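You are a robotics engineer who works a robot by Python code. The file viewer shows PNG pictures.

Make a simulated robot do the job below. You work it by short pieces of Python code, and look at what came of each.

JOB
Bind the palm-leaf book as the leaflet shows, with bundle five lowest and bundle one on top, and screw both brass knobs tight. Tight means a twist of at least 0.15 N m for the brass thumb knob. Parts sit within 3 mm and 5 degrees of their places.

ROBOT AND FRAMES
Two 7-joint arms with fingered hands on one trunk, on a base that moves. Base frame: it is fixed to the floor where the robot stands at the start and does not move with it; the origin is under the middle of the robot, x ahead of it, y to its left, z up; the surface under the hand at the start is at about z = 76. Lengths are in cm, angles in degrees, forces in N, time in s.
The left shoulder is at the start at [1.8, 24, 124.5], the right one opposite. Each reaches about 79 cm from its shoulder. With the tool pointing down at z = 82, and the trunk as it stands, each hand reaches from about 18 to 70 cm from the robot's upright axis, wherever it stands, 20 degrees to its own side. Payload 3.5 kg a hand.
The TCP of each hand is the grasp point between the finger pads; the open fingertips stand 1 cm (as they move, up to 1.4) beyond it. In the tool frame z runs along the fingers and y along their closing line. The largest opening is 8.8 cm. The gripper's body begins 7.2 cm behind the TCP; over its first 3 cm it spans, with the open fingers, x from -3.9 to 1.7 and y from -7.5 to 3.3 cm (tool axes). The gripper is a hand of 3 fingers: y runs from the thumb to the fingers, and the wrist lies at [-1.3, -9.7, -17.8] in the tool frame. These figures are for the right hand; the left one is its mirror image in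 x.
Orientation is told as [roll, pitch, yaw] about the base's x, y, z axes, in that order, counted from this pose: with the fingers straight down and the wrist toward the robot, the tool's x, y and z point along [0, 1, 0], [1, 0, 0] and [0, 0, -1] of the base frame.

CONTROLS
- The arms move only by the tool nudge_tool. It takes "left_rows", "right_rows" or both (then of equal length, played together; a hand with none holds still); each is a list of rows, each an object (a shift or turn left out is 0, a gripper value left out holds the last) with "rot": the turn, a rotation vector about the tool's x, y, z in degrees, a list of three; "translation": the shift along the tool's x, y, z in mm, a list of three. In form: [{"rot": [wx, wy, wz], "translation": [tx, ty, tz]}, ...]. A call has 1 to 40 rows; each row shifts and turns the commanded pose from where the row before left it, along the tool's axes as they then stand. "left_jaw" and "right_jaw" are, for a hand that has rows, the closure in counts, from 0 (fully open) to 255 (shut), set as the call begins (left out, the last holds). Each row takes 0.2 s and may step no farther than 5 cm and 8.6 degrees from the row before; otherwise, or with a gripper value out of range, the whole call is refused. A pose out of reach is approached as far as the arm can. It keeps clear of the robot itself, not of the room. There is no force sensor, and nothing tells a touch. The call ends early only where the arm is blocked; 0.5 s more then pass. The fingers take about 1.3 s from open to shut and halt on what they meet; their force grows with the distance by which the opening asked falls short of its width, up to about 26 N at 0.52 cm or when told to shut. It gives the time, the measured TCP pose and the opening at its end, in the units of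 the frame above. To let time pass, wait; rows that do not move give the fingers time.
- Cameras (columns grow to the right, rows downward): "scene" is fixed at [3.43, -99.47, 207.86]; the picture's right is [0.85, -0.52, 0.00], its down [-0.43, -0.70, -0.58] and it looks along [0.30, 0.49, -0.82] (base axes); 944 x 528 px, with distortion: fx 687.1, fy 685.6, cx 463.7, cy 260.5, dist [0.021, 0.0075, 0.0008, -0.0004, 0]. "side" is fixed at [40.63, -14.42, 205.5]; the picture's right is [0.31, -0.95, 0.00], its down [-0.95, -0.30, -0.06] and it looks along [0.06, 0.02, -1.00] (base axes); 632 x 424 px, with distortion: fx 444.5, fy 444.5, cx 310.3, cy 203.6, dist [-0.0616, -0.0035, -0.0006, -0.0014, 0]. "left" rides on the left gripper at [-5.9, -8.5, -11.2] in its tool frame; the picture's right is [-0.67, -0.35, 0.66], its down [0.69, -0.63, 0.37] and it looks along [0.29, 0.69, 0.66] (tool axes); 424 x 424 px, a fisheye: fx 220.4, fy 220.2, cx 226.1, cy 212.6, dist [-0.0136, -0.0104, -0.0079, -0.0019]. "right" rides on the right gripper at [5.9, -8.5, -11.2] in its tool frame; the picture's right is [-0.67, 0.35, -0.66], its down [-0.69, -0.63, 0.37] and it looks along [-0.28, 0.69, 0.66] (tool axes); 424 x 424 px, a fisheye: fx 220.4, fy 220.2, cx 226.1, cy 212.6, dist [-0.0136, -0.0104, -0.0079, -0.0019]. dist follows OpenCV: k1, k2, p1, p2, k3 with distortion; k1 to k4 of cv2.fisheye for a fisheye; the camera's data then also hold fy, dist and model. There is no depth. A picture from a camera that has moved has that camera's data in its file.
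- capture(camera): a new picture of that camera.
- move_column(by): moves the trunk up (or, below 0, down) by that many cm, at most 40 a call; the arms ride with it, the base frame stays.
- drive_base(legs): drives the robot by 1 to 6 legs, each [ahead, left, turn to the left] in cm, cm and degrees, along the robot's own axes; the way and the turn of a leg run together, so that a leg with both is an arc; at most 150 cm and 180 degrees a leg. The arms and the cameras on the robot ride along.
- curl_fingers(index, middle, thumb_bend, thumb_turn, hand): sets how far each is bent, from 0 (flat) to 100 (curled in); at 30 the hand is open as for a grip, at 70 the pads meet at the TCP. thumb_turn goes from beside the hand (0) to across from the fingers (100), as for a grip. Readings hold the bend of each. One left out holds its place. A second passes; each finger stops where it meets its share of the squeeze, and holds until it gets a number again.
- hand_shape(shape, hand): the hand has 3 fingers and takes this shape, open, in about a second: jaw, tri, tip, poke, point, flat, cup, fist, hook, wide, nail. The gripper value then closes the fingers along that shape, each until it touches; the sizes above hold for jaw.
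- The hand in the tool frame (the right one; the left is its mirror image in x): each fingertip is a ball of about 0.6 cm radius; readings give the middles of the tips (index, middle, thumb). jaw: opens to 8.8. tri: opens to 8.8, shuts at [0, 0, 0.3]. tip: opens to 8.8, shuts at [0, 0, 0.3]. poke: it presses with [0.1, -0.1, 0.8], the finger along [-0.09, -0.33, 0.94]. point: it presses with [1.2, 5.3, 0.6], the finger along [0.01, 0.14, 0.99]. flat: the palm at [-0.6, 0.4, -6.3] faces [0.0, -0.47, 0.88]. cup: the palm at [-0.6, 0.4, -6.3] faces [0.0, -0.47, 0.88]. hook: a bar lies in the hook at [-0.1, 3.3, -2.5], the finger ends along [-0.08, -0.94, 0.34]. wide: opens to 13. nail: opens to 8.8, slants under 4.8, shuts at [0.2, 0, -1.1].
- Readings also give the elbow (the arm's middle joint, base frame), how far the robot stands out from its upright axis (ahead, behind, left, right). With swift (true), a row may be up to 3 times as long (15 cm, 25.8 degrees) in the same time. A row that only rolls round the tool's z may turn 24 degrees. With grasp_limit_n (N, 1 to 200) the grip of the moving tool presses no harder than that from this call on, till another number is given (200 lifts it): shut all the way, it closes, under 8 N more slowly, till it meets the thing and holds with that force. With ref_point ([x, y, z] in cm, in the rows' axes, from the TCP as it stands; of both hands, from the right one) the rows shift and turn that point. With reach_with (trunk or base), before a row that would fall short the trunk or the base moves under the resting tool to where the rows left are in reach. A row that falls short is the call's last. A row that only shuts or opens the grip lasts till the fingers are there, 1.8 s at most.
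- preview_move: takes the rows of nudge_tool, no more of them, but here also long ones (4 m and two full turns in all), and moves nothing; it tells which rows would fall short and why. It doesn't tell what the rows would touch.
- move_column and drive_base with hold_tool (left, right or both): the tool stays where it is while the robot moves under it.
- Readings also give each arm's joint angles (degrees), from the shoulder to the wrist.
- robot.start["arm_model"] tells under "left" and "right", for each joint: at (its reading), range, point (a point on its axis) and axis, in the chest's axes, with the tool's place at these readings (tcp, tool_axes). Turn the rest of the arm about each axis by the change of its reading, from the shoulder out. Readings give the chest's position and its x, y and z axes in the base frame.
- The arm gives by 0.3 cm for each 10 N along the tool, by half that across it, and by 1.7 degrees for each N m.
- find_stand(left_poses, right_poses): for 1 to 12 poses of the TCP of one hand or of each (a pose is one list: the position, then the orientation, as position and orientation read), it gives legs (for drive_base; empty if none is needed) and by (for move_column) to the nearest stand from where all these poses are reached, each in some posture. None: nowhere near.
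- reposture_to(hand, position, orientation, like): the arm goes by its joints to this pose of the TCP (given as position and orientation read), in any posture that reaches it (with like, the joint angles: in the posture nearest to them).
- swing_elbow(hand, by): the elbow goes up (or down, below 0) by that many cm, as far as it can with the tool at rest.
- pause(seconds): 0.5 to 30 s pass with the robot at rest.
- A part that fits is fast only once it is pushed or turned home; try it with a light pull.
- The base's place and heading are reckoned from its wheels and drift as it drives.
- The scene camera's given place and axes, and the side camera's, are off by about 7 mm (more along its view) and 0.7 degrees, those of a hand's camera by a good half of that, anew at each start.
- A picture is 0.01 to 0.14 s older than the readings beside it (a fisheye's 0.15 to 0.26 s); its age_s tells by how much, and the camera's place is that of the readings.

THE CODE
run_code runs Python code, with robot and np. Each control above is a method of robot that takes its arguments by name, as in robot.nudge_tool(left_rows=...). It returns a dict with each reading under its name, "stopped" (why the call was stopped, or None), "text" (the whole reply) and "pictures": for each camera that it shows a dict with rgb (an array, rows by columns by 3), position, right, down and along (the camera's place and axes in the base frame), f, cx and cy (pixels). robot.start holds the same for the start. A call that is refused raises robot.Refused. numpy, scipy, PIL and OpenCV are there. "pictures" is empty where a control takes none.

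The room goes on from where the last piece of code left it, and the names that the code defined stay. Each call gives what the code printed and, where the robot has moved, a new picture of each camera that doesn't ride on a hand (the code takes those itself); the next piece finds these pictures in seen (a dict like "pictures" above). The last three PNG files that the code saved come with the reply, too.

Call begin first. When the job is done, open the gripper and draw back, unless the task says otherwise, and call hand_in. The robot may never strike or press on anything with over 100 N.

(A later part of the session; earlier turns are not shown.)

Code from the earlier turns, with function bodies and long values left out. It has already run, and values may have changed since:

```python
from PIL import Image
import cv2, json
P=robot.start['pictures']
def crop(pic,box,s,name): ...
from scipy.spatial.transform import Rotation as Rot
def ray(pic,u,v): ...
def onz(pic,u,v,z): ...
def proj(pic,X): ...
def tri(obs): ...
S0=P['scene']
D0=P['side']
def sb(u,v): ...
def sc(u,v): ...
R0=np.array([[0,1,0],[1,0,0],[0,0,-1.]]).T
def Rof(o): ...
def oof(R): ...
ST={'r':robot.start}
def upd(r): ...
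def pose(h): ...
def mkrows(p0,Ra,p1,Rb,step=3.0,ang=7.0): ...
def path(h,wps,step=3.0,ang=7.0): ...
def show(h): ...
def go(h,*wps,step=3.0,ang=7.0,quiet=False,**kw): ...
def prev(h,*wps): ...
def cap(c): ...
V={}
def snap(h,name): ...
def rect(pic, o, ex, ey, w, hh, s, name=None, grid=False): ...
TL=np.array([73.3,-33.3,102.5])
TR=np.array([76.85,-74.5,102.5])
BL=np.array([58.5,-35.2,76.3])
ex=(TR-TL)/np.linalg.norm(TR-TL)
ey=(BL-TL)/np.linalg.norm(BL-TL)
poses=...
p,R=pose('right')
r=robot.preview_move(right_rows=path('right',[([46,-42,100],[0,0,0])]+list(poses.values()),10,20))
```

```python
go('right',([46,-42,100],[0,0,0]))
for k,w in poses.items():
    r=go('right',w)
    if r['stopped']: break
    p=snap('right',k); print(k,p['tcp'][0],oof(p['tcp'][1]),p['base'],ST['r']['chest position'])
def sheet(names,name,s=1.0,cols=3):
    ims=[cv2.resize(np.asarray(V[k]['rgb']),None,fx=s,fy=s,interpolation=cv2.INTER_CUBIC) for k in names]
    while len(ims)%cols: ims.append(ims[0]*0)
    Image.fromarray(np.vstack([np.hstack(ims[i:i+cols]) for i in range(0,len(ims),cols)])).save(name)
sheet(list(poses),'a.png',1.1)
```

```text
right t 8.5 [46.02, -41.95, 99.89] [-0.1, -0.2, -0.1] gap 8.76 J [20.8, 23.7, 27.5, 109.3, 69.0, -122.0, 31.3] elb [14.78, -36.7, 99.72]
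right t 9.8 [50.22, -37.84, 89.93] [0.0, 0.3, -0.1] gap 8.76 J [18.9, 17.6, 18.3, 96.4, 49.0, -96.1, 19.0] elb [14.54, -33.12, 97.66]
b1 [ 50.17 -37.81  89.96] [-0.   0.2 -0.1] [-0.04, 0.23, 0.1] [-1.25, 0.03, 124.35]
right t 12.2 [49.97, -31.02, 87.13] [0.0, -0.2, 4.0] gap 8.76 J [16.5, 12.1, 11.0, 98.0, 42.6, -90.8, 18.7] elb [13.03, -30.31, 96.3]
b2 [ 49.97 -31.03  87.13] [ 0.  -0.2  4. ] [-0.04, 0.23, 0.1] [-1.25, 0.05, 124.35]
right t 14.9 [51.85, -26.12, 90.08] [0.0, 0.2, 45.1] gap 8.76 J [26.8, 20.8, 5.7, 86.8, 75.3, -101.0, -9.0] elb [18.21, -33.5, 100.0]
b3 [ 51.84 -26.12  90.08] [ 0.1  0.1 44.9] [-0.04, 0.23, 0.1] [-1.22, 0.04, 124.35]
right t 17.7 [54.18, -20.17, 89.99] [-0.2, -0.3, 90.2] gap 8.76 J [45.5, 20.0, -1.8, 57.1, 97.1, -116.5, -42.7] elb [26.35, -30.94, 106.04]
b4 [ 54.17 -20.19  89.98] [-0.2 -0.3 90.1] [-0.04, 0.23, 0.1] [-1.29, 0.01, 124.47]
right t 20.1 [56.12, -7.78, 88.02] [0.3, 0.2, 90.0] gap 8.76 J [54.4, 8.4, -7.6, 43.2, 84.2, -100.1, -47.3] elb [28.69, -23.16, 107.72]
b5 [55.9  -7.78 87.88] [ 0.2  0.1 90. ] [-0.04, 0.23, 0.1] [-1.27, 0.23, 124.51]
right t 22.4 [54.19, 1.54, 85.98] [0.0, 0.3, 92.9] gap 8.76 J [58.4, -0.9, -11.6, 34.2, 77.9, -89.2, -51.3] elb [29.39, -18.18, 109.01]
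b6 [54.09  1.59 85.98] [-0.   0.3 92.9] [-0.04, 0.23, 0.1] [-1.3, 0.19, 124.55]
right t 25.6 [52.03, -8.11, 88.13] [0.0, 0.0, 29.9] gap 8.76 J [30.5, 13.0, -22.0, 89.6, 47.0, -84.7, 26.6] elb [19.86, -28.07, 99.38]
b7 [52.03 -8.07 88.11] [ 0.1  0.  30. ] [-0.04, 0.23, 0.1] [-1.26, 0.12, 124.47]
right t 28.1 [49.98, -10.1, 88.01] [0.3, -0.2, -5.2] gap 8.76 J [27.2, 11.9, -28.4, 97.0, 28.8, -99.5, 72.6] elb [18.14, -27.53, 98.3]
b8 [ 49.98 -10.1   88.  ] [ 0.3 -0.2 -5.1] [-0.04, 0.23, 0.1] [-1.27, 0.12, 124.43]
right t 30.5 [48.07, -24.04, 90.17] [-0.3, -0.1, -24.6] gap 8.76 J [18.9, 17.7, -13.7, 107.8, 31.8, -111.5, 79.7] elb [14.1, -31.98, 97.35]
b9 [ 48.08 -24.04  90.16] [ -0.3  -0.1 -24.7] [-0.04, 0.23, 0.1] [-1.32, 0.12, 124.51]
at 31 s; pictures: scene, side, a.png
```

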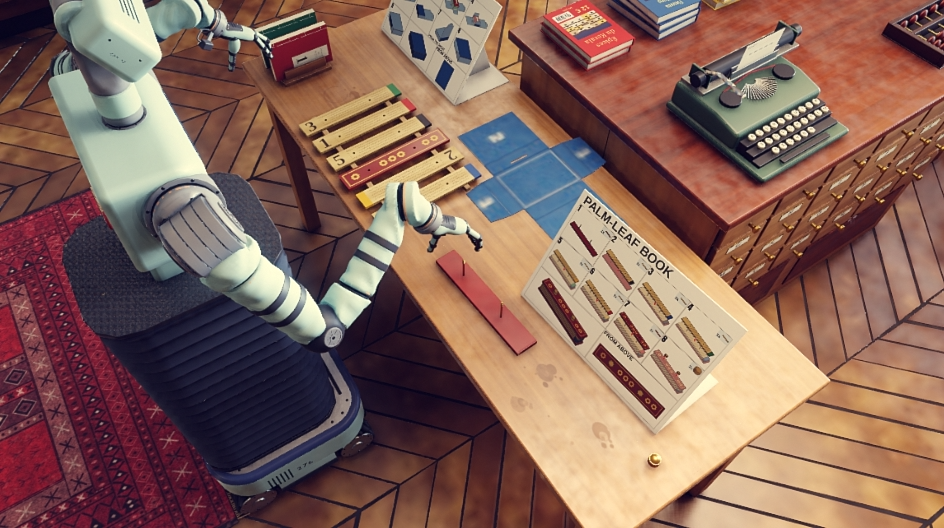

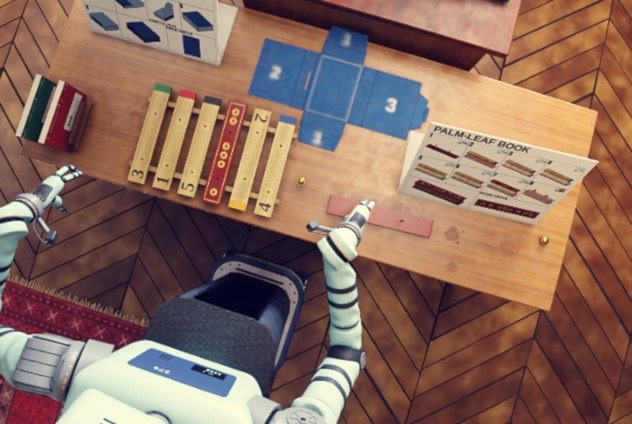

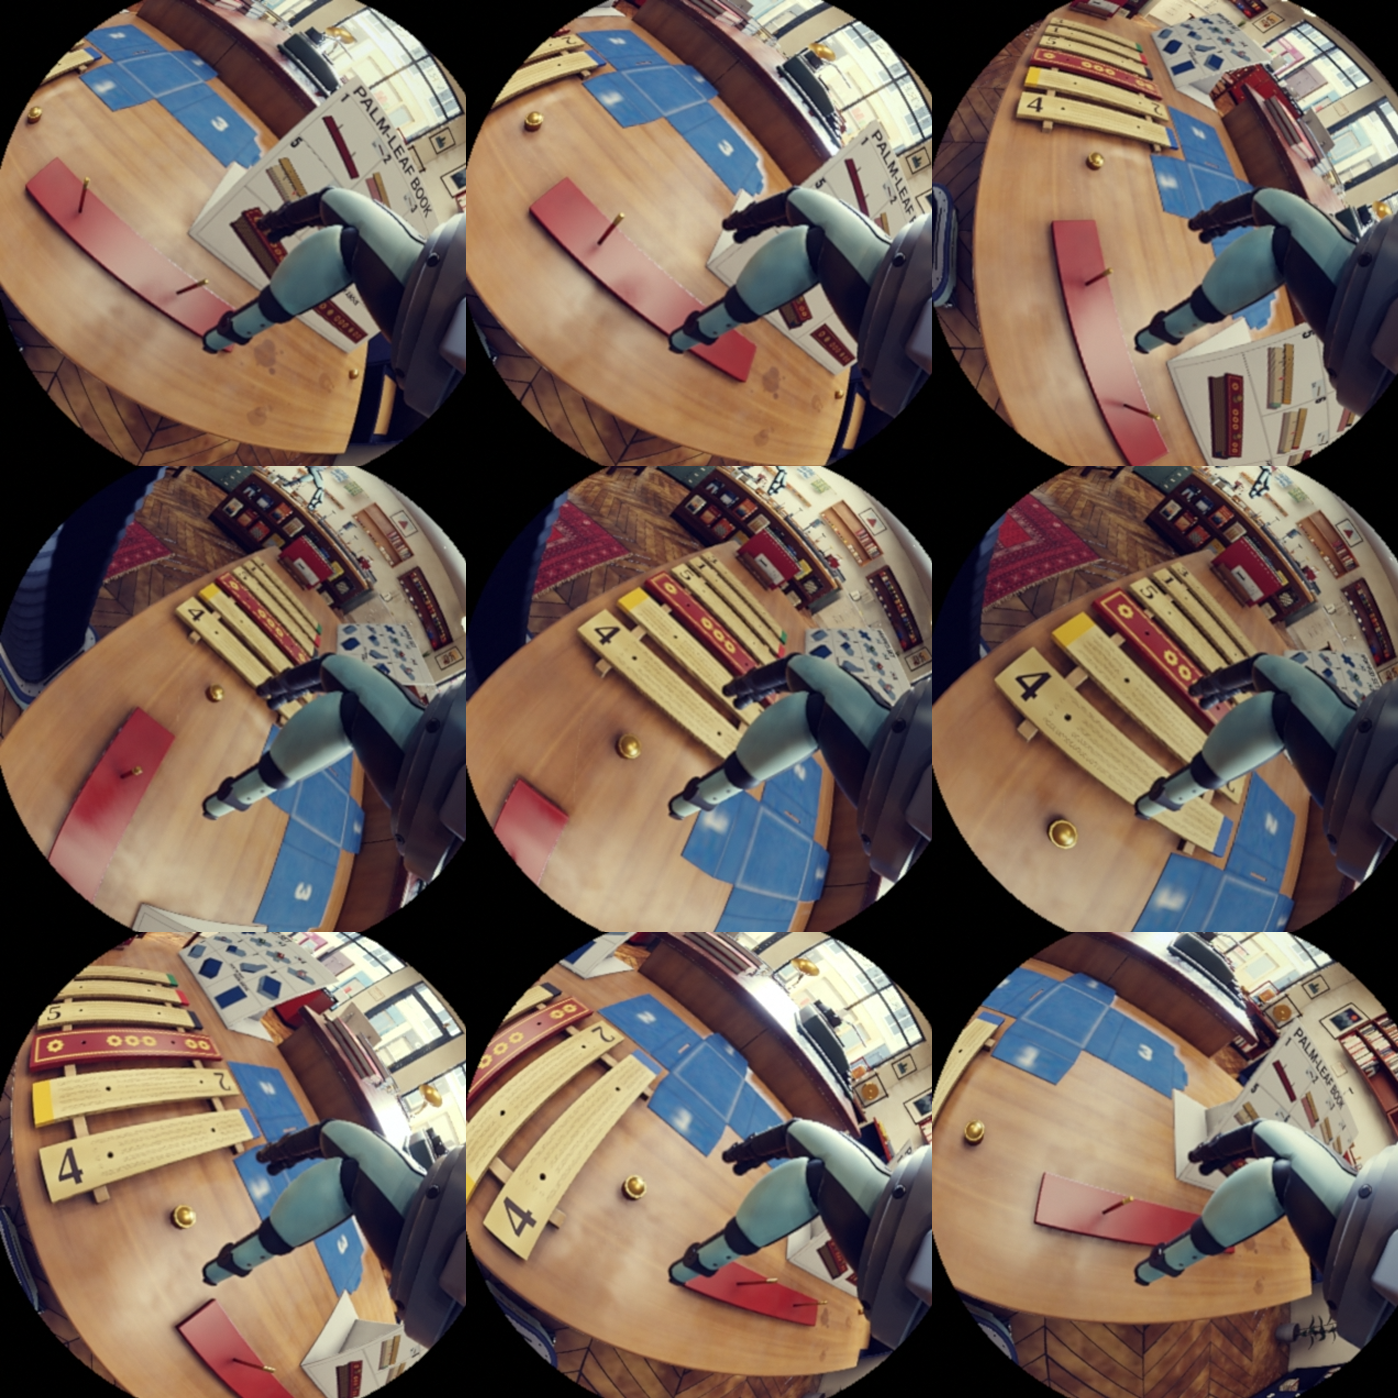

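```python
from scipy.optimize import least_squares
p=dict(P['right']);p['tcp']=(np.array(robot.start['right_position']),Rof(robot.start['right_orientation']));V['s0']=p
def top(pic,z,x0=38,x1=90,y0=-52,y1=46,s=10):
    return rect(pic,[x1,y1,z],[0,-1,0],[-1,0,0],y1-y0,x1-x0,s)
ims=[top(V[k],76.0,s=7) for k in ['s0','a1','b3','b5','b7','b8']]
Image.fromarray(np.vstack([np.hstack(ims[i:i+2]) for i in (0,2,4)])).save('a.png')
for k in V:
    t,R=V[k]['tcp'];print(k,R.T@(V[k]['position']-t),R.T@V[k]['along']*100,R.T@V[k]['right']*100)
# hand mask
st=np.stack([np.asarray(V[k]['rgb']).astype(float) for k in V])
mask=np.zeros((424,424),np.uint8)
poly=np.array([(180,318),(182,302),(205,278),(232,268),(248,240),(240,222),(228,206),(232,192),(262,178),(298,165),(330,172),(392,205),(424,190),(424,424),(380,385),(352,345),(352,305),(322,262),(262,298),(230,315),(195,326)])
cv2.fillPoly(mask,[poly],255)
yy,xx=np.mgrid[:424,:424];mask[np.hypot(xx-226,yy-212.6)>222]=255
HM={'right':mask}
im=np.asarray(V['b1']['rgb']).copy();im[mask>0]//=3;Image.fromarray(im).resize((848,848)).save('b.png')
```

```text
a1 [  5.8   -8.48 -11.34] [-28.67  69.42  66.03] [-66.98  34.75 -65.63]
a2 [  6.04  -8.54 -11.18] [-28.76  69.48  65.93] [-66.94  34.65 -65.71]
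b1 [  5.85  -8.55 -11.27] [-28.42  69.51  66.04] [-67.06  34.81 -65.5 ]
b2 [  5.87  -8.49 -11.15] [-28.51  69.47  66.04] [-67.    34.83 -65.56]
b3 [  5.77  -8.59 -11.29] [-28.43  69.47  66.08] [-67.01  34.89 -65.51]
b4 [  5.88  -8.42 -11.2 ] [-28.67  69.51  65.93] [-67.02  34.63 -65.65]
b5 [  5.75  -8.6  -11.29] [-28.54  69.5   66.  ] [-67.05  34.73 -65.56]
b6 [  5.94  -8.58 -11.13] [-28.49  69.57  65.94] [-66.95  34.77 -65.63]
b7 [  5.73  -8.64 -11.19] [-28.45  69.36  66.17] [-67.02  34.97 -65.48]
b8 [  5.9   -8.44 -11.18] [-28.54  69.41  66.08] [-66.87  34.98 -65.61]
b9 [  5.85  -8.43 -11.21] [-28.34  69.33  66.27] [-67.06  35.07 -65.37]
s0 [  5.89  -8.58 -11.23] [-28.63  69.33  66.12] [-66.93  34.9  -65.59]
at 31 s; pictures: a.png, b.png
```

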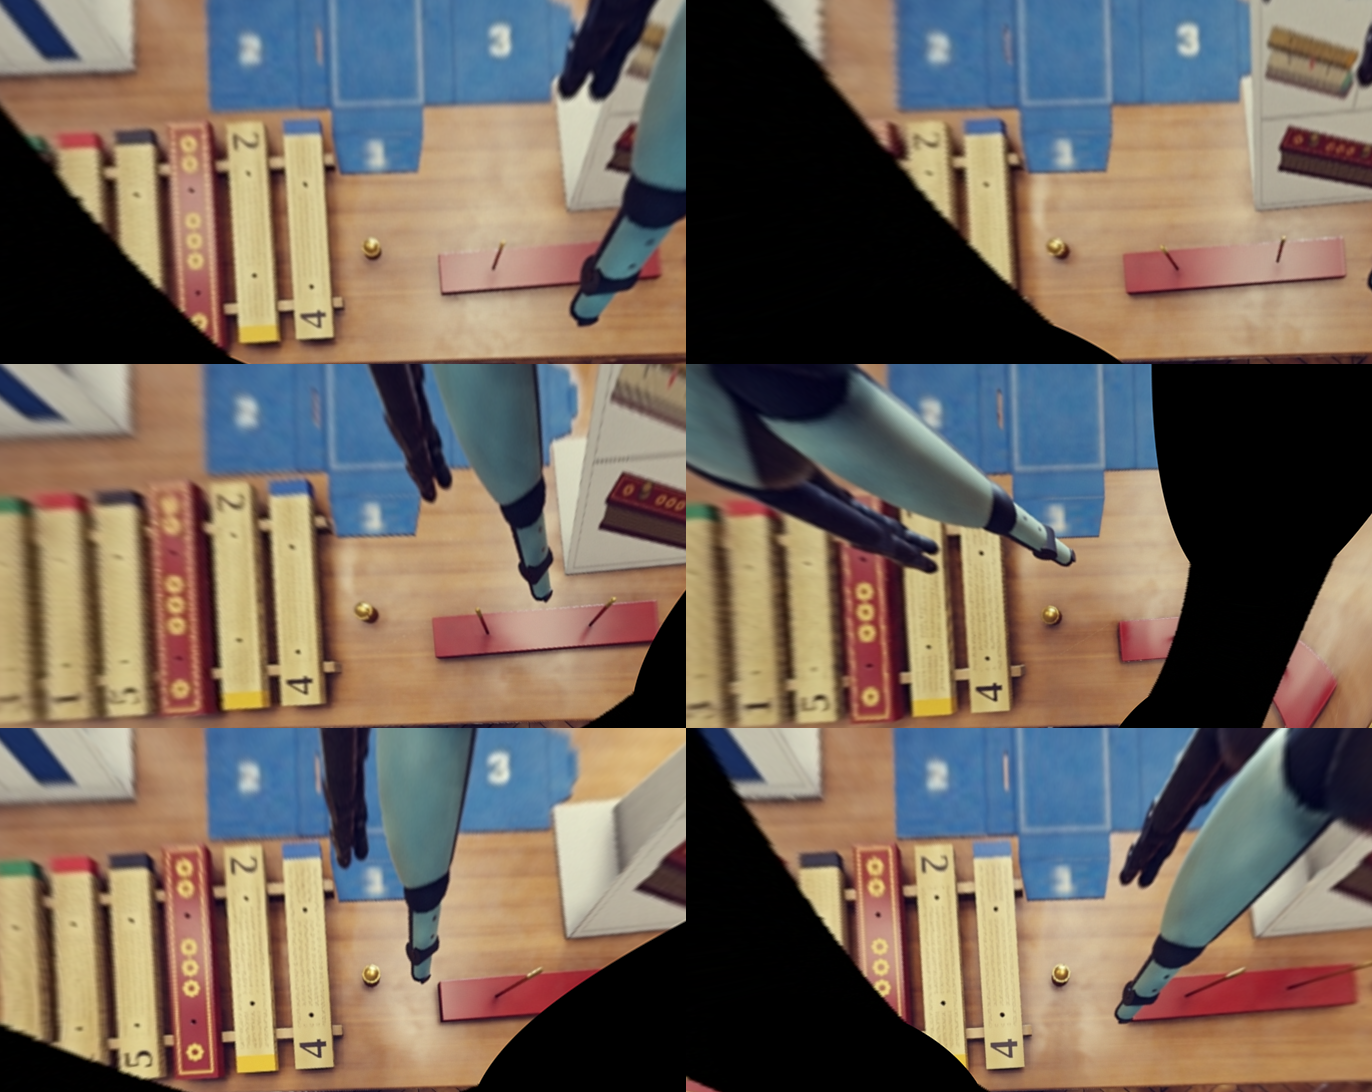

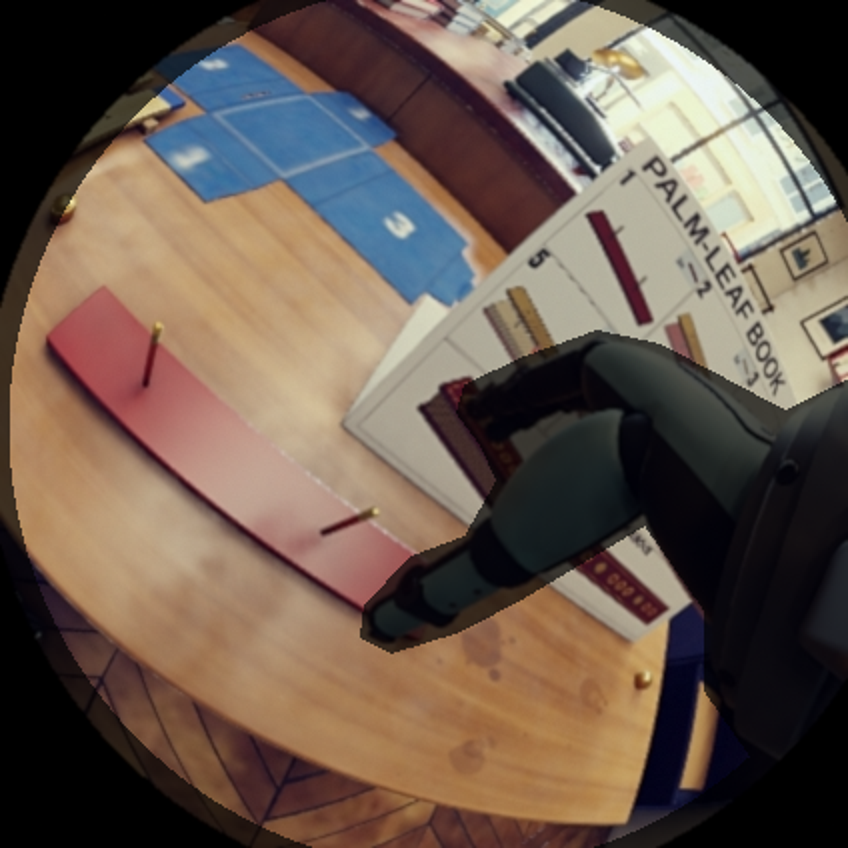

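```python
def camR(p): return np.stack([p['right'],p['down'],p['along']],1)
def orth(M):
    u,s,vt=np.linalg.svd(M);return u@vt
def corr(p,he,dv=None):
    q=dict(p);R=orth(camR(p));pos=p['position']+R@he[:3];R=R@Rot.from_rotvec(np.radians(he[3:6])).as_matrix()
    if dv is not None:
        pos=pos+dv[:3];R=Rot.from_rotvec(np.radians(dv[3:6])).as_matrix()@R
    q['position']=pos;q['right'],q['down'],q['along']=R.T;return q
def patch(pic,X,w,s=12,hm=None):
    n=int(round(w*s));g=(np.arange(2*n+1)-n)/s
    uu,vv=np.meshgrid(g,g);XX=np.array(X)+uu[...,None]*np.array([0,-1,0])+vv[...,None]*np.array([-1,0,0])
    m=proj(pic,XX).astype(np.float32)
    im=cv2.remap(np.ascontiguousarray(pic['rgb']),m[...,0],m[...,1],cv2.INTER_CUBIC)
    ok=True
    if pic['model']=='fisheye':
        ang=((XX-pic['position'])@pic['along']/np.linalg.norm(XX-pic['position'],axis=-1)).min()
        ok=ang>0.3
    if hm is not None:
        ok=ok and cv2.remap(hm,m[...,0],m[...,1],cv2.INTER_NEAREST,borderValue=255).max()==0
    return im,ok
def res(pic,X):
    a=proj(pic,X);J=np.stack([proj(pic,np.array(X)+[.1,0,0])-a,proj(pic,np.array(X)+[0,.1,0])-a],1)*10
    return np.linalg.svd(J)[1][-1]
def match(ref,pic,X,w,sr,hm,hmr=None,s=12):
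    T,ok=patch(ref,X,w,s);I,ok2=patch(pic,X,w+sr,s)
    ok3=patch(pic,X,w+.1,s,hm)[1]
    if not ok3: return None
    rr=res(pic,X);r0=res(ref,X)
    sg=np.sqrt(max(0.01,(0.7*s/rr)**2-(0.7*s/r0)**2))*0.7
    T=cv2.GaussianBlur(T.astype(np.float32),(0,0),sg)
    c=cv2.matchTemplate(I.astype(np.float32),T,cv2.TM_CCOEFF_NORMED)
    j,i=np.unravel_index(c.argmax(),c.shape)
    if i in(0,c.shape[1]-1) or j in(0,c.shape[0]-1): return None
    di=0.5*(c[j,i-1]-c[j,i+1])/(c[j,i-1]-2*c[j,i]+c[j,i+1]);dj=0.5*(c[j-1,i]-c[j+1,i])/(c[j-1,i]-2*c[j,i]+c[j+1,i])
    n=(c.shape[0]-1)/2
    Y=np.array(X)+np.array([-(j+dj-n),-(i+di-n),0])/s
    return proj(pic,Y),c[j,i]
def fromtop(u,v,z,view,s=7):
    X=np.array([90-v/s,46-u/s,76.]);o=V[view]['position'];return o+(X-o)*(z-o[2])/(76-o[2])
F={}
for nm,(u,v,z,vw,w) in {'4n':(309,1014-728,78,'b7',1.0),'4f':(304,909-728,78,'b7',1.0),'2n':(251,1002-728,78,'b7',1.0),'2f':(246,899-728,78,'b7',1.0),
 'cn':(192,1019-728,78,'b7',1.0),'cf':(187,914-728,78,'b7',1.0),'d4':(313,1048-728,78,'b7',1.8),'d2':(243,865-728,78,'b7',1.8),'fl1':(194,1052-728,78,'b7',1.5),'fl2':(190,966-728,78,'b7',1.5),'fl3':(185,882-728,78,'b7',1.5),
 'y1':(258,1055-728,78,'b7',1.5),'box1':(378,152,76,'s0',2.5),'box2':(250,48,76,'s0',2.5),'box3':(499,40,76,'s0',2.5),'bc1':(419,172,76,'s0',1.5),'bc2':(424,106,76,'s0',1.5),'bc3':(340,173,76,'s0',1.0),'bc4':(331,104,76,'s0',1.2),'bc5':(209,110,76,'s0',1.2),
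 'bNL':(1127-686,292,76.8,'a1',1.0),'bFL':(1124-686,254,76.8,'a1',1.0),'bFR':(1343-686,238,76.8,'a1',1.0),'bNR':(1346-686,276,76.8,'a1',1.0)}.items():
    F[nm]=[fromtop(u,v,z,vw),w]
for nm,(u,v,w) in {'st1':(255/2.3,530/2.3,3),'st2':(215/2.3,636/2.3,2.5)}.items(): F[nm]=[onz(V['a2'],u,v,76),w]
def getobs(F,views,he,dvs,sr,hm,minc=0.8,minres=2.5):
    obs=[]
    C={k:corr(V[k],he,dvs.get(k)) for k in views}
    for nm,(X,w) in F.items():
        vis=[k for k in views if patch(C[k],X,w+.1,12,hm)[1] and res(C[k],X)>minres]
        if len(vis)<2: continue
        rk=max(vis,key=lambda k:res(C[k],X));o=[(nm,rk,proj(C[rk],X))]
        for k in vis:
            if k==rk: continue
            m=match(C[rk],C[k],X,w,sr,hm)
            if m and m[1]>minc: o.append((nm,k,m[0]))
        if len(o)>1: obs+=o
    return obs
def BA(F,views,obs,he0,sp=0.05,sa=0.08,fixed={},hesig=(.5,.5)):
    names=sorted({o[0] for o in obs}-set(fixed));nv=len(views)
    x0=np.concatenate([he0,np.zeros(6*nv)]+[F[n][0] for n in names])
    byv={k:[o for o in obs if o[1]==k] for k in views}
    def f(x):
        he=x[:6];r=[]
        Xs={n:x[6+6*nv+3*i:9+6*nv+3*i] for i,n in enumerate(names)};Xs.update(fixed)
        for i,k in enumerate(views):
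            if not byv[k]: continue
            c=corr(V[k],he,x[6+6*i:12+6*i])
            r.append(((proj(c,np.array([Xs[o[0]] for o in byv[k]]))-np.array([o[2] for o in byv[k]]))/0.3).ravel())
        dv=x[6:6+6*nv].reshape(-1,6)
        r+=[(dv[:,:3]/sp).ravel(),(dv[:,3:]/sa).ravel(),he[:3]/hesig[0],he[3:]/hesig[1]]
        return np.concatenate(r)
    s=least_squares(f,x0,loss='soft_l1',max_nfev=30);x=s.x
    n=2*len(obs);print('n',len(obs),'rms px',np.sqrt(np.mean(s.fun[:n]**2))*.3,'med',np.median(abs(s.fun[:n]))*.3,'he',x[:6])
    cov=np.linalg.pinv(s.jac.T@s.jac);print('sd',np.sqrt(np.diag(cov))[:6])
    for i,nm in enumerate(names):F[nm][0]=x[6+6*nv+3*i:9+6*nv+3*i]
    return x[:6],{k:x[6+6*i:12+6*i] for i,k in enumerate(views)}
views=list(V);he=np.zeros(6);dvs={}
for sr in (1.3,0.6,0.4):
    obs=getobs(F,views,he,dvs,sr,mask);he,dvs=BA(F,views,obs,he)
for k in dvs:print(k,dvs[k])
for n in F:print(n,F[n][0],sum(o[0]==n for o in obs))
```

```text
n 100 rms px 0.32924636798502355 med 0.07475344869133238 he [-0.34  0.23 -0.63  0.06  0.12  0.07]
sd [0.49 0.28 0.49 0.12 0.09 0.09]
n 101 rms px 0.21845971462057945 med 0.07096583598699624 he [-0.32  0.19 -0.68  0.02  0.15  0.11]
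sd [0.48 0.27 0.49 0.11 0.09 0.09]
n 99 rms px 0.21811264717629789 med 0.06374486751457198 he [-0.33  0.2  -0.65  0.02  0.15  0.09]
sd [0.48 0.27 0.49 0.11 0.1  0.09]
a1 [ 0.01  0.02  0.02  0.03 -0.04  0.1 ]
a2 [-0.   -0.   -0.    0.    0.01 -0.01]
b1 [-0.    0.06  0.02  0.04  0.01 -0.01]
b2 [-0.03 -0.05  0.05 -0.01 -0.05  0.02]
b3 [ 0.04 -0.01 -0.07 -0.04 -0.02 -0.02]
b4 [-0.02 -0.02 -0.06 -0.07  0.04  0.01]
b5 [-0.01  0.03 -0.03  0.   -0.01  0.05]
b6 [ 0.01 -0.04  0.02 -0.    0.   -0.03]
b7 [ 0.03  0.05  0.03  0.02 -0.05 -0.01]
b8 [-0.02  0.02 -0.02  0.02  0.05  0.  ]
b9 [-0.01 -0.01 -0.03 -0.01  0.06 -0.01]
s0 [ 0.03 -0.04  0.03 -0.02 -0.06 -0.1 ]
4n [48.27  0.44 77.96] 7
4f [61.73  2.04 77.95] 6
2n [49.47  9.09 77.96] 7
2f [63.09  9.72 77.94] 3
cn [47.26 16.34 78.17] 3
cf [60.73 17.08 78.39] 2
d4 [43.79 -0.09 77.98] 7
d2 [67.5  10.1  78.02] 3
fl1 [42.93 15.91 78.26] 3
fl2 [54.09 16.45 78.32] 3
fl3 [64.84 17.32 78.39] 2
y1 [42.54  7.82 78.01] 6
box1 [68.08 -8.67 76.14] 8
box2 [83.14 10.29 76.  ] 0
box3 [ 84.29 -25.29  76.  ] 0
bc1 [ 65.32 -14.46  75.95] 7
bc2 [ 74.76 -15.18  75.98] 7
bc3 [65.51 -3.49 75.84] 7
bc4 [74.99 -1.99 76.14] 4
bc5 [74.29 16.14 76.  ] 0
bNL [ 47.61 -18.42  76.58] 4
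bFL [ 53.09 -17.51  76.84] 2
bFR [ 54.92 -47.47  77.09] 3
bNR [ 49.88 -47.69  76.71] 3
st1 [ 52.77 -54.28  76.01] 2
st2 [ 44.51 -57.34  76.  ] 0
at 31 s; pictures: none, as the robot has not moved
```

```python
poses={'c1':([50,-12,92],[0,25,20]),'c2':([54,-10,90],[0,-30,20]),'c3':([52,-6,90],[30,0,30]),'c4':([52,-14,92],[-25,0,30]),'c5':([52,-30,90],[25,0,20]),'c6':([50,-35,90],[0,-25,0])}
r=robot.preview_move(right_rows=path('right',list(poses.values()),10,20));print(r['text'])
if 'every row is in reach' in r['text']:
  for k,w in poses.items():
    r=go('right',w)
    if r['stopped']: break
    p=snap('right',k)
  sheet(list(poses),'a.png',1.1)
```

```text
every row is in reach
right fingertips at the last pose, as now bent (base frame): [[54.5, -34.4, 91.6], [54.6, -35.8, 91.6], [45.4, -34.9, 87.6]]
right t 33.5 [50.11, -11.87, 91.82] [0.3, 25.1, 19.9] gap 8.76 J [42.4, 12.3, -18.2, 82.0, 69.2, -126.5, 55.2] elb [24.99, -26.7, 103.33]
right t 36.5 [53.93, -9.93, 90.01] [-0.3, -29.9, 20.5] gap 8.76 J [17.7, 18.2, -25.4, 98.5, 15.7, -43.8, 31.3] elb [13.48, -31.77, 97.03]
right t 39.2 [51.8, -5.99, 89.82] [30.3, 0.2, 29.9] gap 8.76 J [38.7, 26.8, -31.7, 78.9, 85.1, -67.0, 25.6] elb [23.21, -33.8, 103.91]
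right t 42.2 [52.22, -13.95, 92.15] [-25.3, 0.0, 30.1] gap 8.76 J [40.4, 33.4, -45.9, 102.5, 41.0, -91.4, 47.4] elb [23.68, -36.28, 105.28]
right t 46.0 [52.03, -30.17, 90.06] [24.9, -0.1, 20.1] gap 8.76 J [29.0, 51.6, -24.0, 77.3, 104.6, -63.9, 7.7] elb [17.18, -45.37, 108.23]
right t 48.9 [49.86, -34.92, 89.92] [-0.1, -25.0, 0.3] gap 8.76 J [2.9, 40.3, -8.5, 105.9, 26.8, -44.8, 39.8] elb [5.67, -42.99, 101.37]
at 50 s; pictures: scene, side, a.png
```

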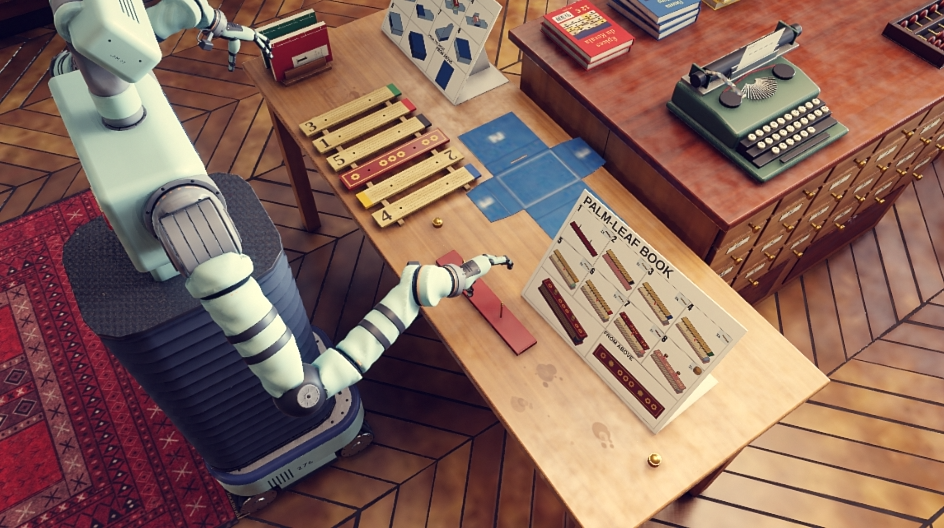

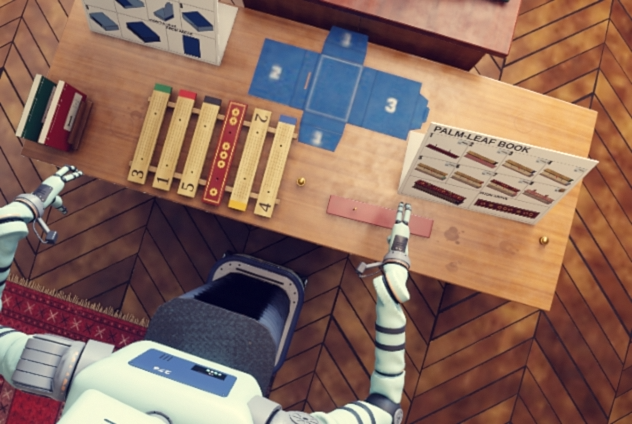

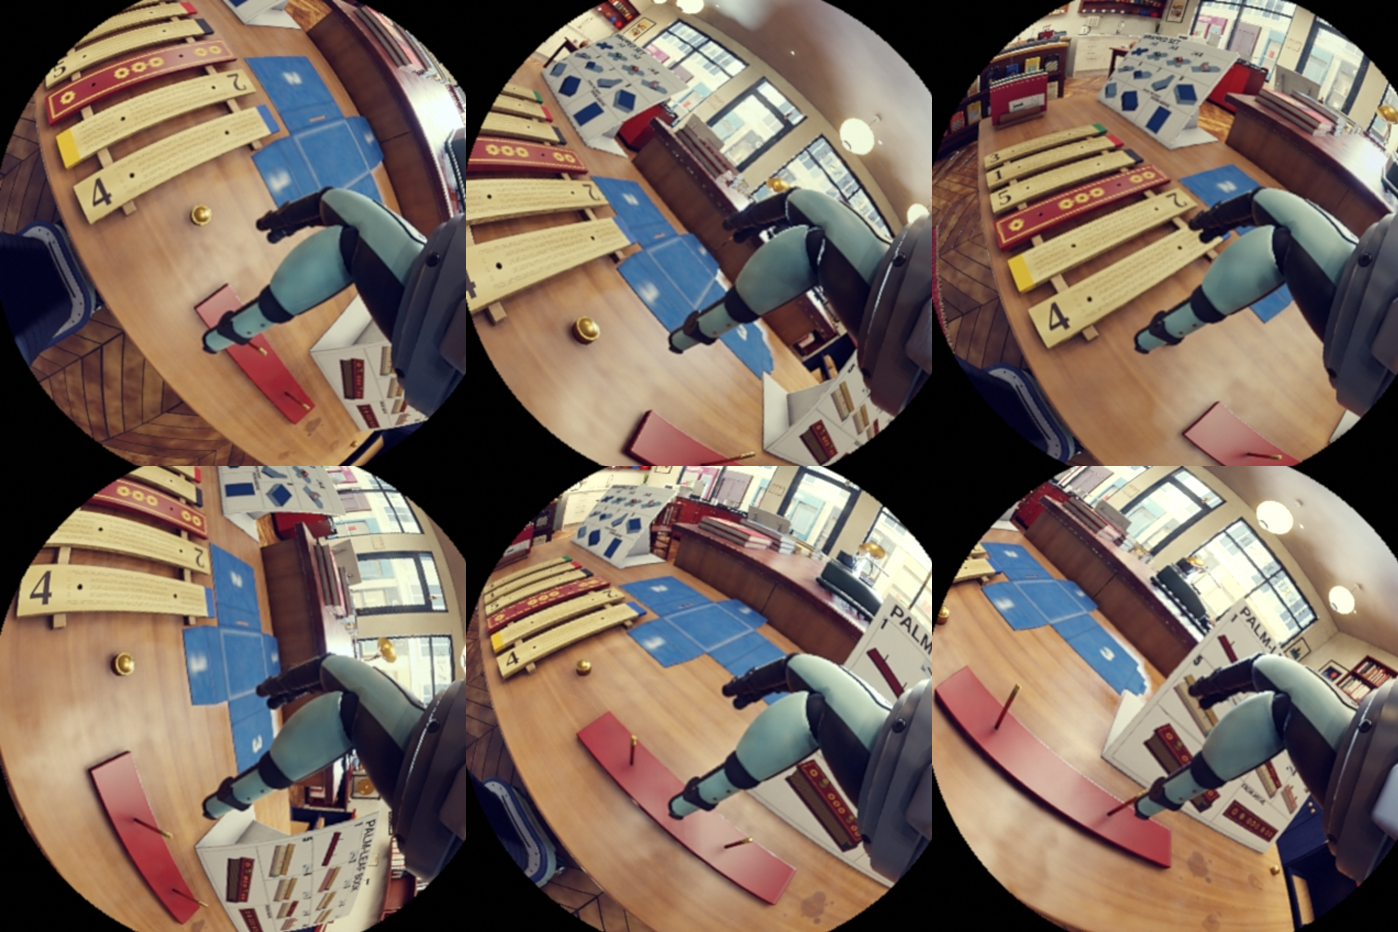

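```python
views=list(V)
for sr in (0.8,0.4):
    obs=getobs(F,views,he,dvs,sr,mask,minres=2.0);he,dvs=BA(F,views,obs,he)
for k in dvs:print(k,dvs[k])
for n in F:print(n,F[n][0],sum(o[0]==n for o in obs))
HE={'right':he.copy()}
# nominal mount
mp=np.mean([V[k]['tcp'][1].T@(V[k]['position']-V[k]['tcp'][0]) for k in views],0)
mR=orth(np.mean([V[k]['tcp'][1].T@camR(V[k]) for k in views],0));print(mp,mR*100)
MT={'right':(mp,mR)}
C={k:corr(V[k],he,dvs[k]) for k in views}
def vert(pic,X,w,z0,z1,s=30):
    d=np.array(X,float)-pic['position'];d[2]=0;d/=np.linalg.norm(d);ex=np.array([d[1],-d[0],0])
    o=np.array([X[0],X[1],z1])-ex*w
    im=rect(pic,o,ex,[0,0,-1],2*w,z1-z0,s).copy()
    for z in range(int(np.ceil(z0)),int(z1)+1):
        cv2.line(im,(0,int((z1-z)*s)),(8,int((z1-z)*s)),(255,255,255),1);cv2.putText(im,str(z),(8,int((z1-z)*s)+4),0,.35,(255,255,255),1)
    cv2.line(im,(int(w*s),0),(int(w*s),10),(0,255,0),1);cv2.line(im,(int(w*s),im.shape[0]-10),(int(w*s),im.shape[0]),(0,255,0),1)
    return im
r1=np.hstack([vert(C[k],[50.7,-24.6,80],2,75,85,40) for k in ['a1','b1','b2','b3','b7','b9','c4','c6']])
r2=np.hstack([vert(C[k],[51.7,-38.3,80],2,75,85,40) for k in ['a1','a2','b1','b3','c1','c4','c5','b8']])
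r3=np.hstack([vert(C[k],[53.6,-7.3,77],2,74.5,80,40) for k in ['b2','b3','b4','b5','b7','b9','c2','c4']])
Image.fromarray(np.vstack([r1,r2,r3])).save('a.png')
```

```text
n 203 rms px 0.28992244941696554 med 0.07864919494855373 he [-0.24  0.17 -0.72 -0.03  0.12  0.19]
sd [0.06 0.05 0.06 0.07 0.07 0.07]
n 201 rms px 0.22795870425426099 med 0.07218290973254682 he [-0.23  0.19 -0.7  -0.01  0.11  0.18]
sd [0.06 0.05 0.06 0.07 0.07 0.06]
a1 [ 0.   -0.01  0.04 -0.04 -0.04  0.12]
a2 [-0.01  0.02 -0.01  0.01  0.05 -0.01]
b1 [-0.01 -0.02  0.   -0.03 -0.02  0.04]
b2 [-0.04 -0.06  0.08 -0.03 -0.03  0.  ]
b3 [ 0.04 -0.   -0.06 -0.09 -0.04 -0.01]
b4 [-0.01  0.   -0.09 -0.05  0.05  0.  ]
b5 [ 0.01 -0.02 -0.    0.01 -0.02  0.04]
b6 [ 0.02 -0.05  0.04  0.02 -0.01 -0.05]
b7 [ 0.03  0.05  0.04  0.05 -0.08 -0.02]
b8 [-0.01  0.01 -0.03  0.13  0.02 -0.06]
b9 [-0.02 -0.   -0.02 -0.01  0.05 -0.  ]
s0 [ 0.05 -0.01 -0.   -0.   -0.07 -0.11]
c1 [-0.   -0.03 -0.03 -0.   -0.02 -0.  ]
c2 [-0.07  0.04  0.02  0.03  0.04 -0.01]
c3 [ 0.02  0.05  0.03 -0.    0.    0.01]
c4 [-0.01  0.   -0.06  0.12  0.03 -0.03]
c5 [ 0.01  0.01 -0.01 -0.    0.06  0.1 ]
c6 [-0.01  0.    0.04 -0.04 -0.03  0.05]
4n [48.3   0.42 78.01] 12
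4f [61.79  2.   78.02] 12
2n [49.52  9.14 78.02] 12
2f [63.19  9.75 78.  ] 8
cn [47.35 16.38 78.25] 6
cf [60.96 17.25 78.34] 7
d4 [43.81 -0.1  78.04] 10
d2 [67.54 10.03 78.11] 7
fl1 [42.96 16.01 78.28] 6
fl2 [54.14 16.42 78.34] 7
fl3 [65.11 17.5  78.35] 7
y1 [42.59  7.87 78.09] 8
box1 [68.12 -8.66 76.18] 12
box2 [83.03 10.13 76.19] 3
box3 [ 83.91 -25.32  76.19] 5
bc1 [ 65.43 -14.49  75.97] 12
bc2 [ 74.81 -15.2   76.02] 10
bc3 [65.88 -3.8  75.77] 13
bc4 [75.05 -1.97 76.17] 13
bc5 [74.26 15.87 76.21] 6
bNL [ 47.73 -18.65  76.22] 6
bFL [ 53.14 -17.56  76.95] 2
bFR [ 55.11 -47.5   76.93] 6
bNR [ 49.91 -47.72  76.79] 8
st1 [ 52.55 -54.25  76.16] 3
st2 [ 44.51 -57.34  76.  ] 0
[  5.84  -8.53 -11.23] [[-66.98 -68.55 -28.52]
 [ 34.86 -62.95  69.44]
 [-65.56  36.57  66.07]]
at 50 s; pictures: a.png
```

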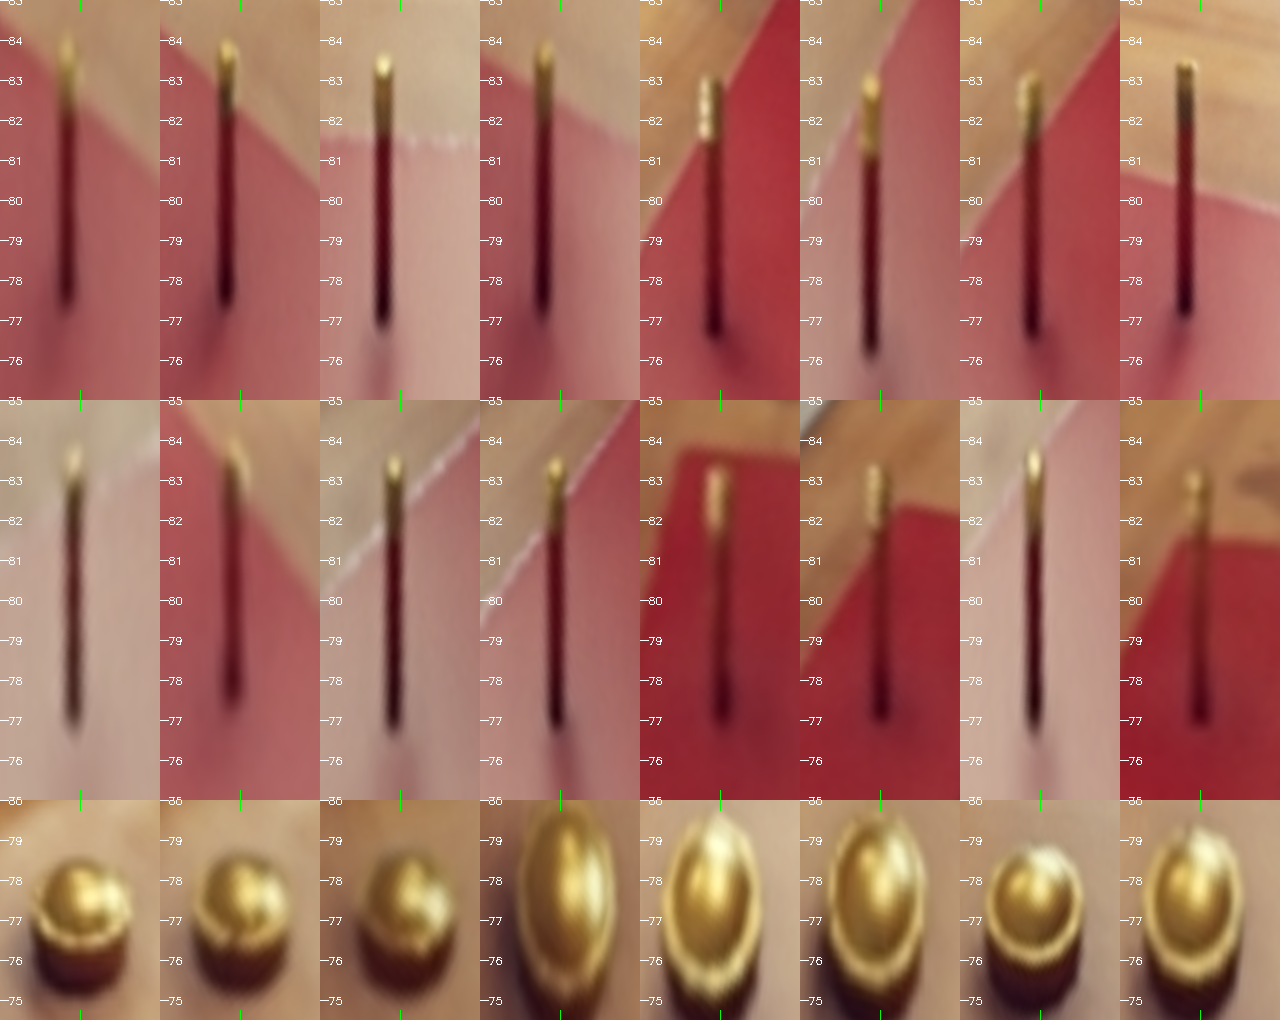

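```python
def postoff(pic,X,z0,z1,w=1.0,s=40):
    d=np.array([X[0],X[1],0])-pic['position'];d[2]=0;d/=np.linalg.norm(d);ex=np.array([d[1],-d[0],0])
    im=rect(pic,np.array([X[0],X[1],z1])-ex*w,ex,[0,0,-1],2*w,z1-z0,s).astype(float)
    pr=im[...,0].mean(0)+im[...,1].mean(0)
    i=pr.argmin();a=max(0,i-18);b=min(len(pr)-1,i+18)
    bg=np.linspace(pr[a],pr[b],b-a+1);wt=np.clip(bg-pr[a:b+1],0,None);wt=np.clip(wt-0.3*wt.max(),0,None)
    c=(np.arange(a,b+1)*wt).sum()/wt.sum()
    return ex[:2],c/s-w,(wt>0.2/0.7*wt.max()).sum()/s
def findpost(pics,X,z0=78,z1=81,verbose=False):
    X=np.array(X[:2],float)
    for it in range(3):
        o=[postoff(p,X,z0,z1) for p in pics];A=np.array([a[0] for a in o]);b=np.array([a[1] for a in o])
        dx=np.linalg.lstsq(A,b,rcond=None)[0];X=X+dx
    if verbose: print(X,'res',b-A@dx,'w',[a[2] for a in o])
    return X
PL=findpost([C[k] for k in ['a1','b1','b2','b3','b7','b9','c4','c6','c5']],[50.7,-24.3],verbose=True)
PR=findpost([C[k] for k in ['a1','a2','b1','b3','c1','c4','c5','b8']],[51.7,-38.2],verbose=True)
print(np.linalg.norm(PL-PR),np.degrees(np.arctan2((PR-PL)[0],-(PR-PL)[1])))
def topg(pic,z,cx,cy,wx,wy,s=30):
    im=rect(pic,[cx+wx,cy+wy,z],[0,-1,0],[-1,0,0],2*wy,2*wx,s).copy()
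    for x in range(int(np.ceil(cx-wx)),int(cx+wx)+1):
        v=int(round((cx+wx-x)*s));cv2.line(im,(0,v),(8,v),(0,255,0),1);cv2.putText(im,str(x),(8,v+4),0,.35,(0,255,0),1)
    for y in range(int(np.ceil(cy-wy)),int(cy+wy)+1):
        u=int(round((cy+wy-y)*s));cv2.line(im,(u,0),(u,8),(0,255,0),1)
        if y%2==0: cv2.putText(im,str(y),(u-8,18),0,.35,(0,255,0),1)
    return im
Image.fromarray(np.hstack([topg(C[k],78.02,55.5,5,17,9,30) for k in ['b7','c4']])).save('a.png')
r1=np.hstack([vert(C[k],[*PL,80],2,75,85,40) for k in ['a1','b1','b2','b3','b7','b9','c4','c6']])
Image.fromarray(np.vstack([r1,np.hstack([topg(C[k],78.02,48.2,1.2,4,4,40) for k in ['b6','b7','c4','c2']])])).save('b.png')
Image.fromarray(np.vstack([topg(C[k],76.9,51.5,-32.5,5,18,35) for k in ['b1','c5','c4']])).save('c.png')
```

```text
[ 50.66 -24.2 ] res [ 0.02 -0.01 -0.02 -0.04  0.01 -0.    0.01  0.02  0.03] w [np.float64(0.4), np.float64(0.4), np.float64(0.4), np.float64(0.4), np.float64(0.4), np.float64(0.4), np.float64(0.4), np.float64(0.425), np.float64(0.4)]
[ 51.63 -38.09] res [ 0.02  0.01 -0.02 -0.    0.02  0.03 -0.01 -0.03] w [np.float64(0.4), np.float64(0.45), np.float64(0.4), np.float64(0.4), np.float64(0.425), np.float64(0.425), np.float64(0.375), np.float64(0.425)]
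13.923569592387395 3.986632270981085
at 50 s; pictures: a.png, b.png, c.png
```

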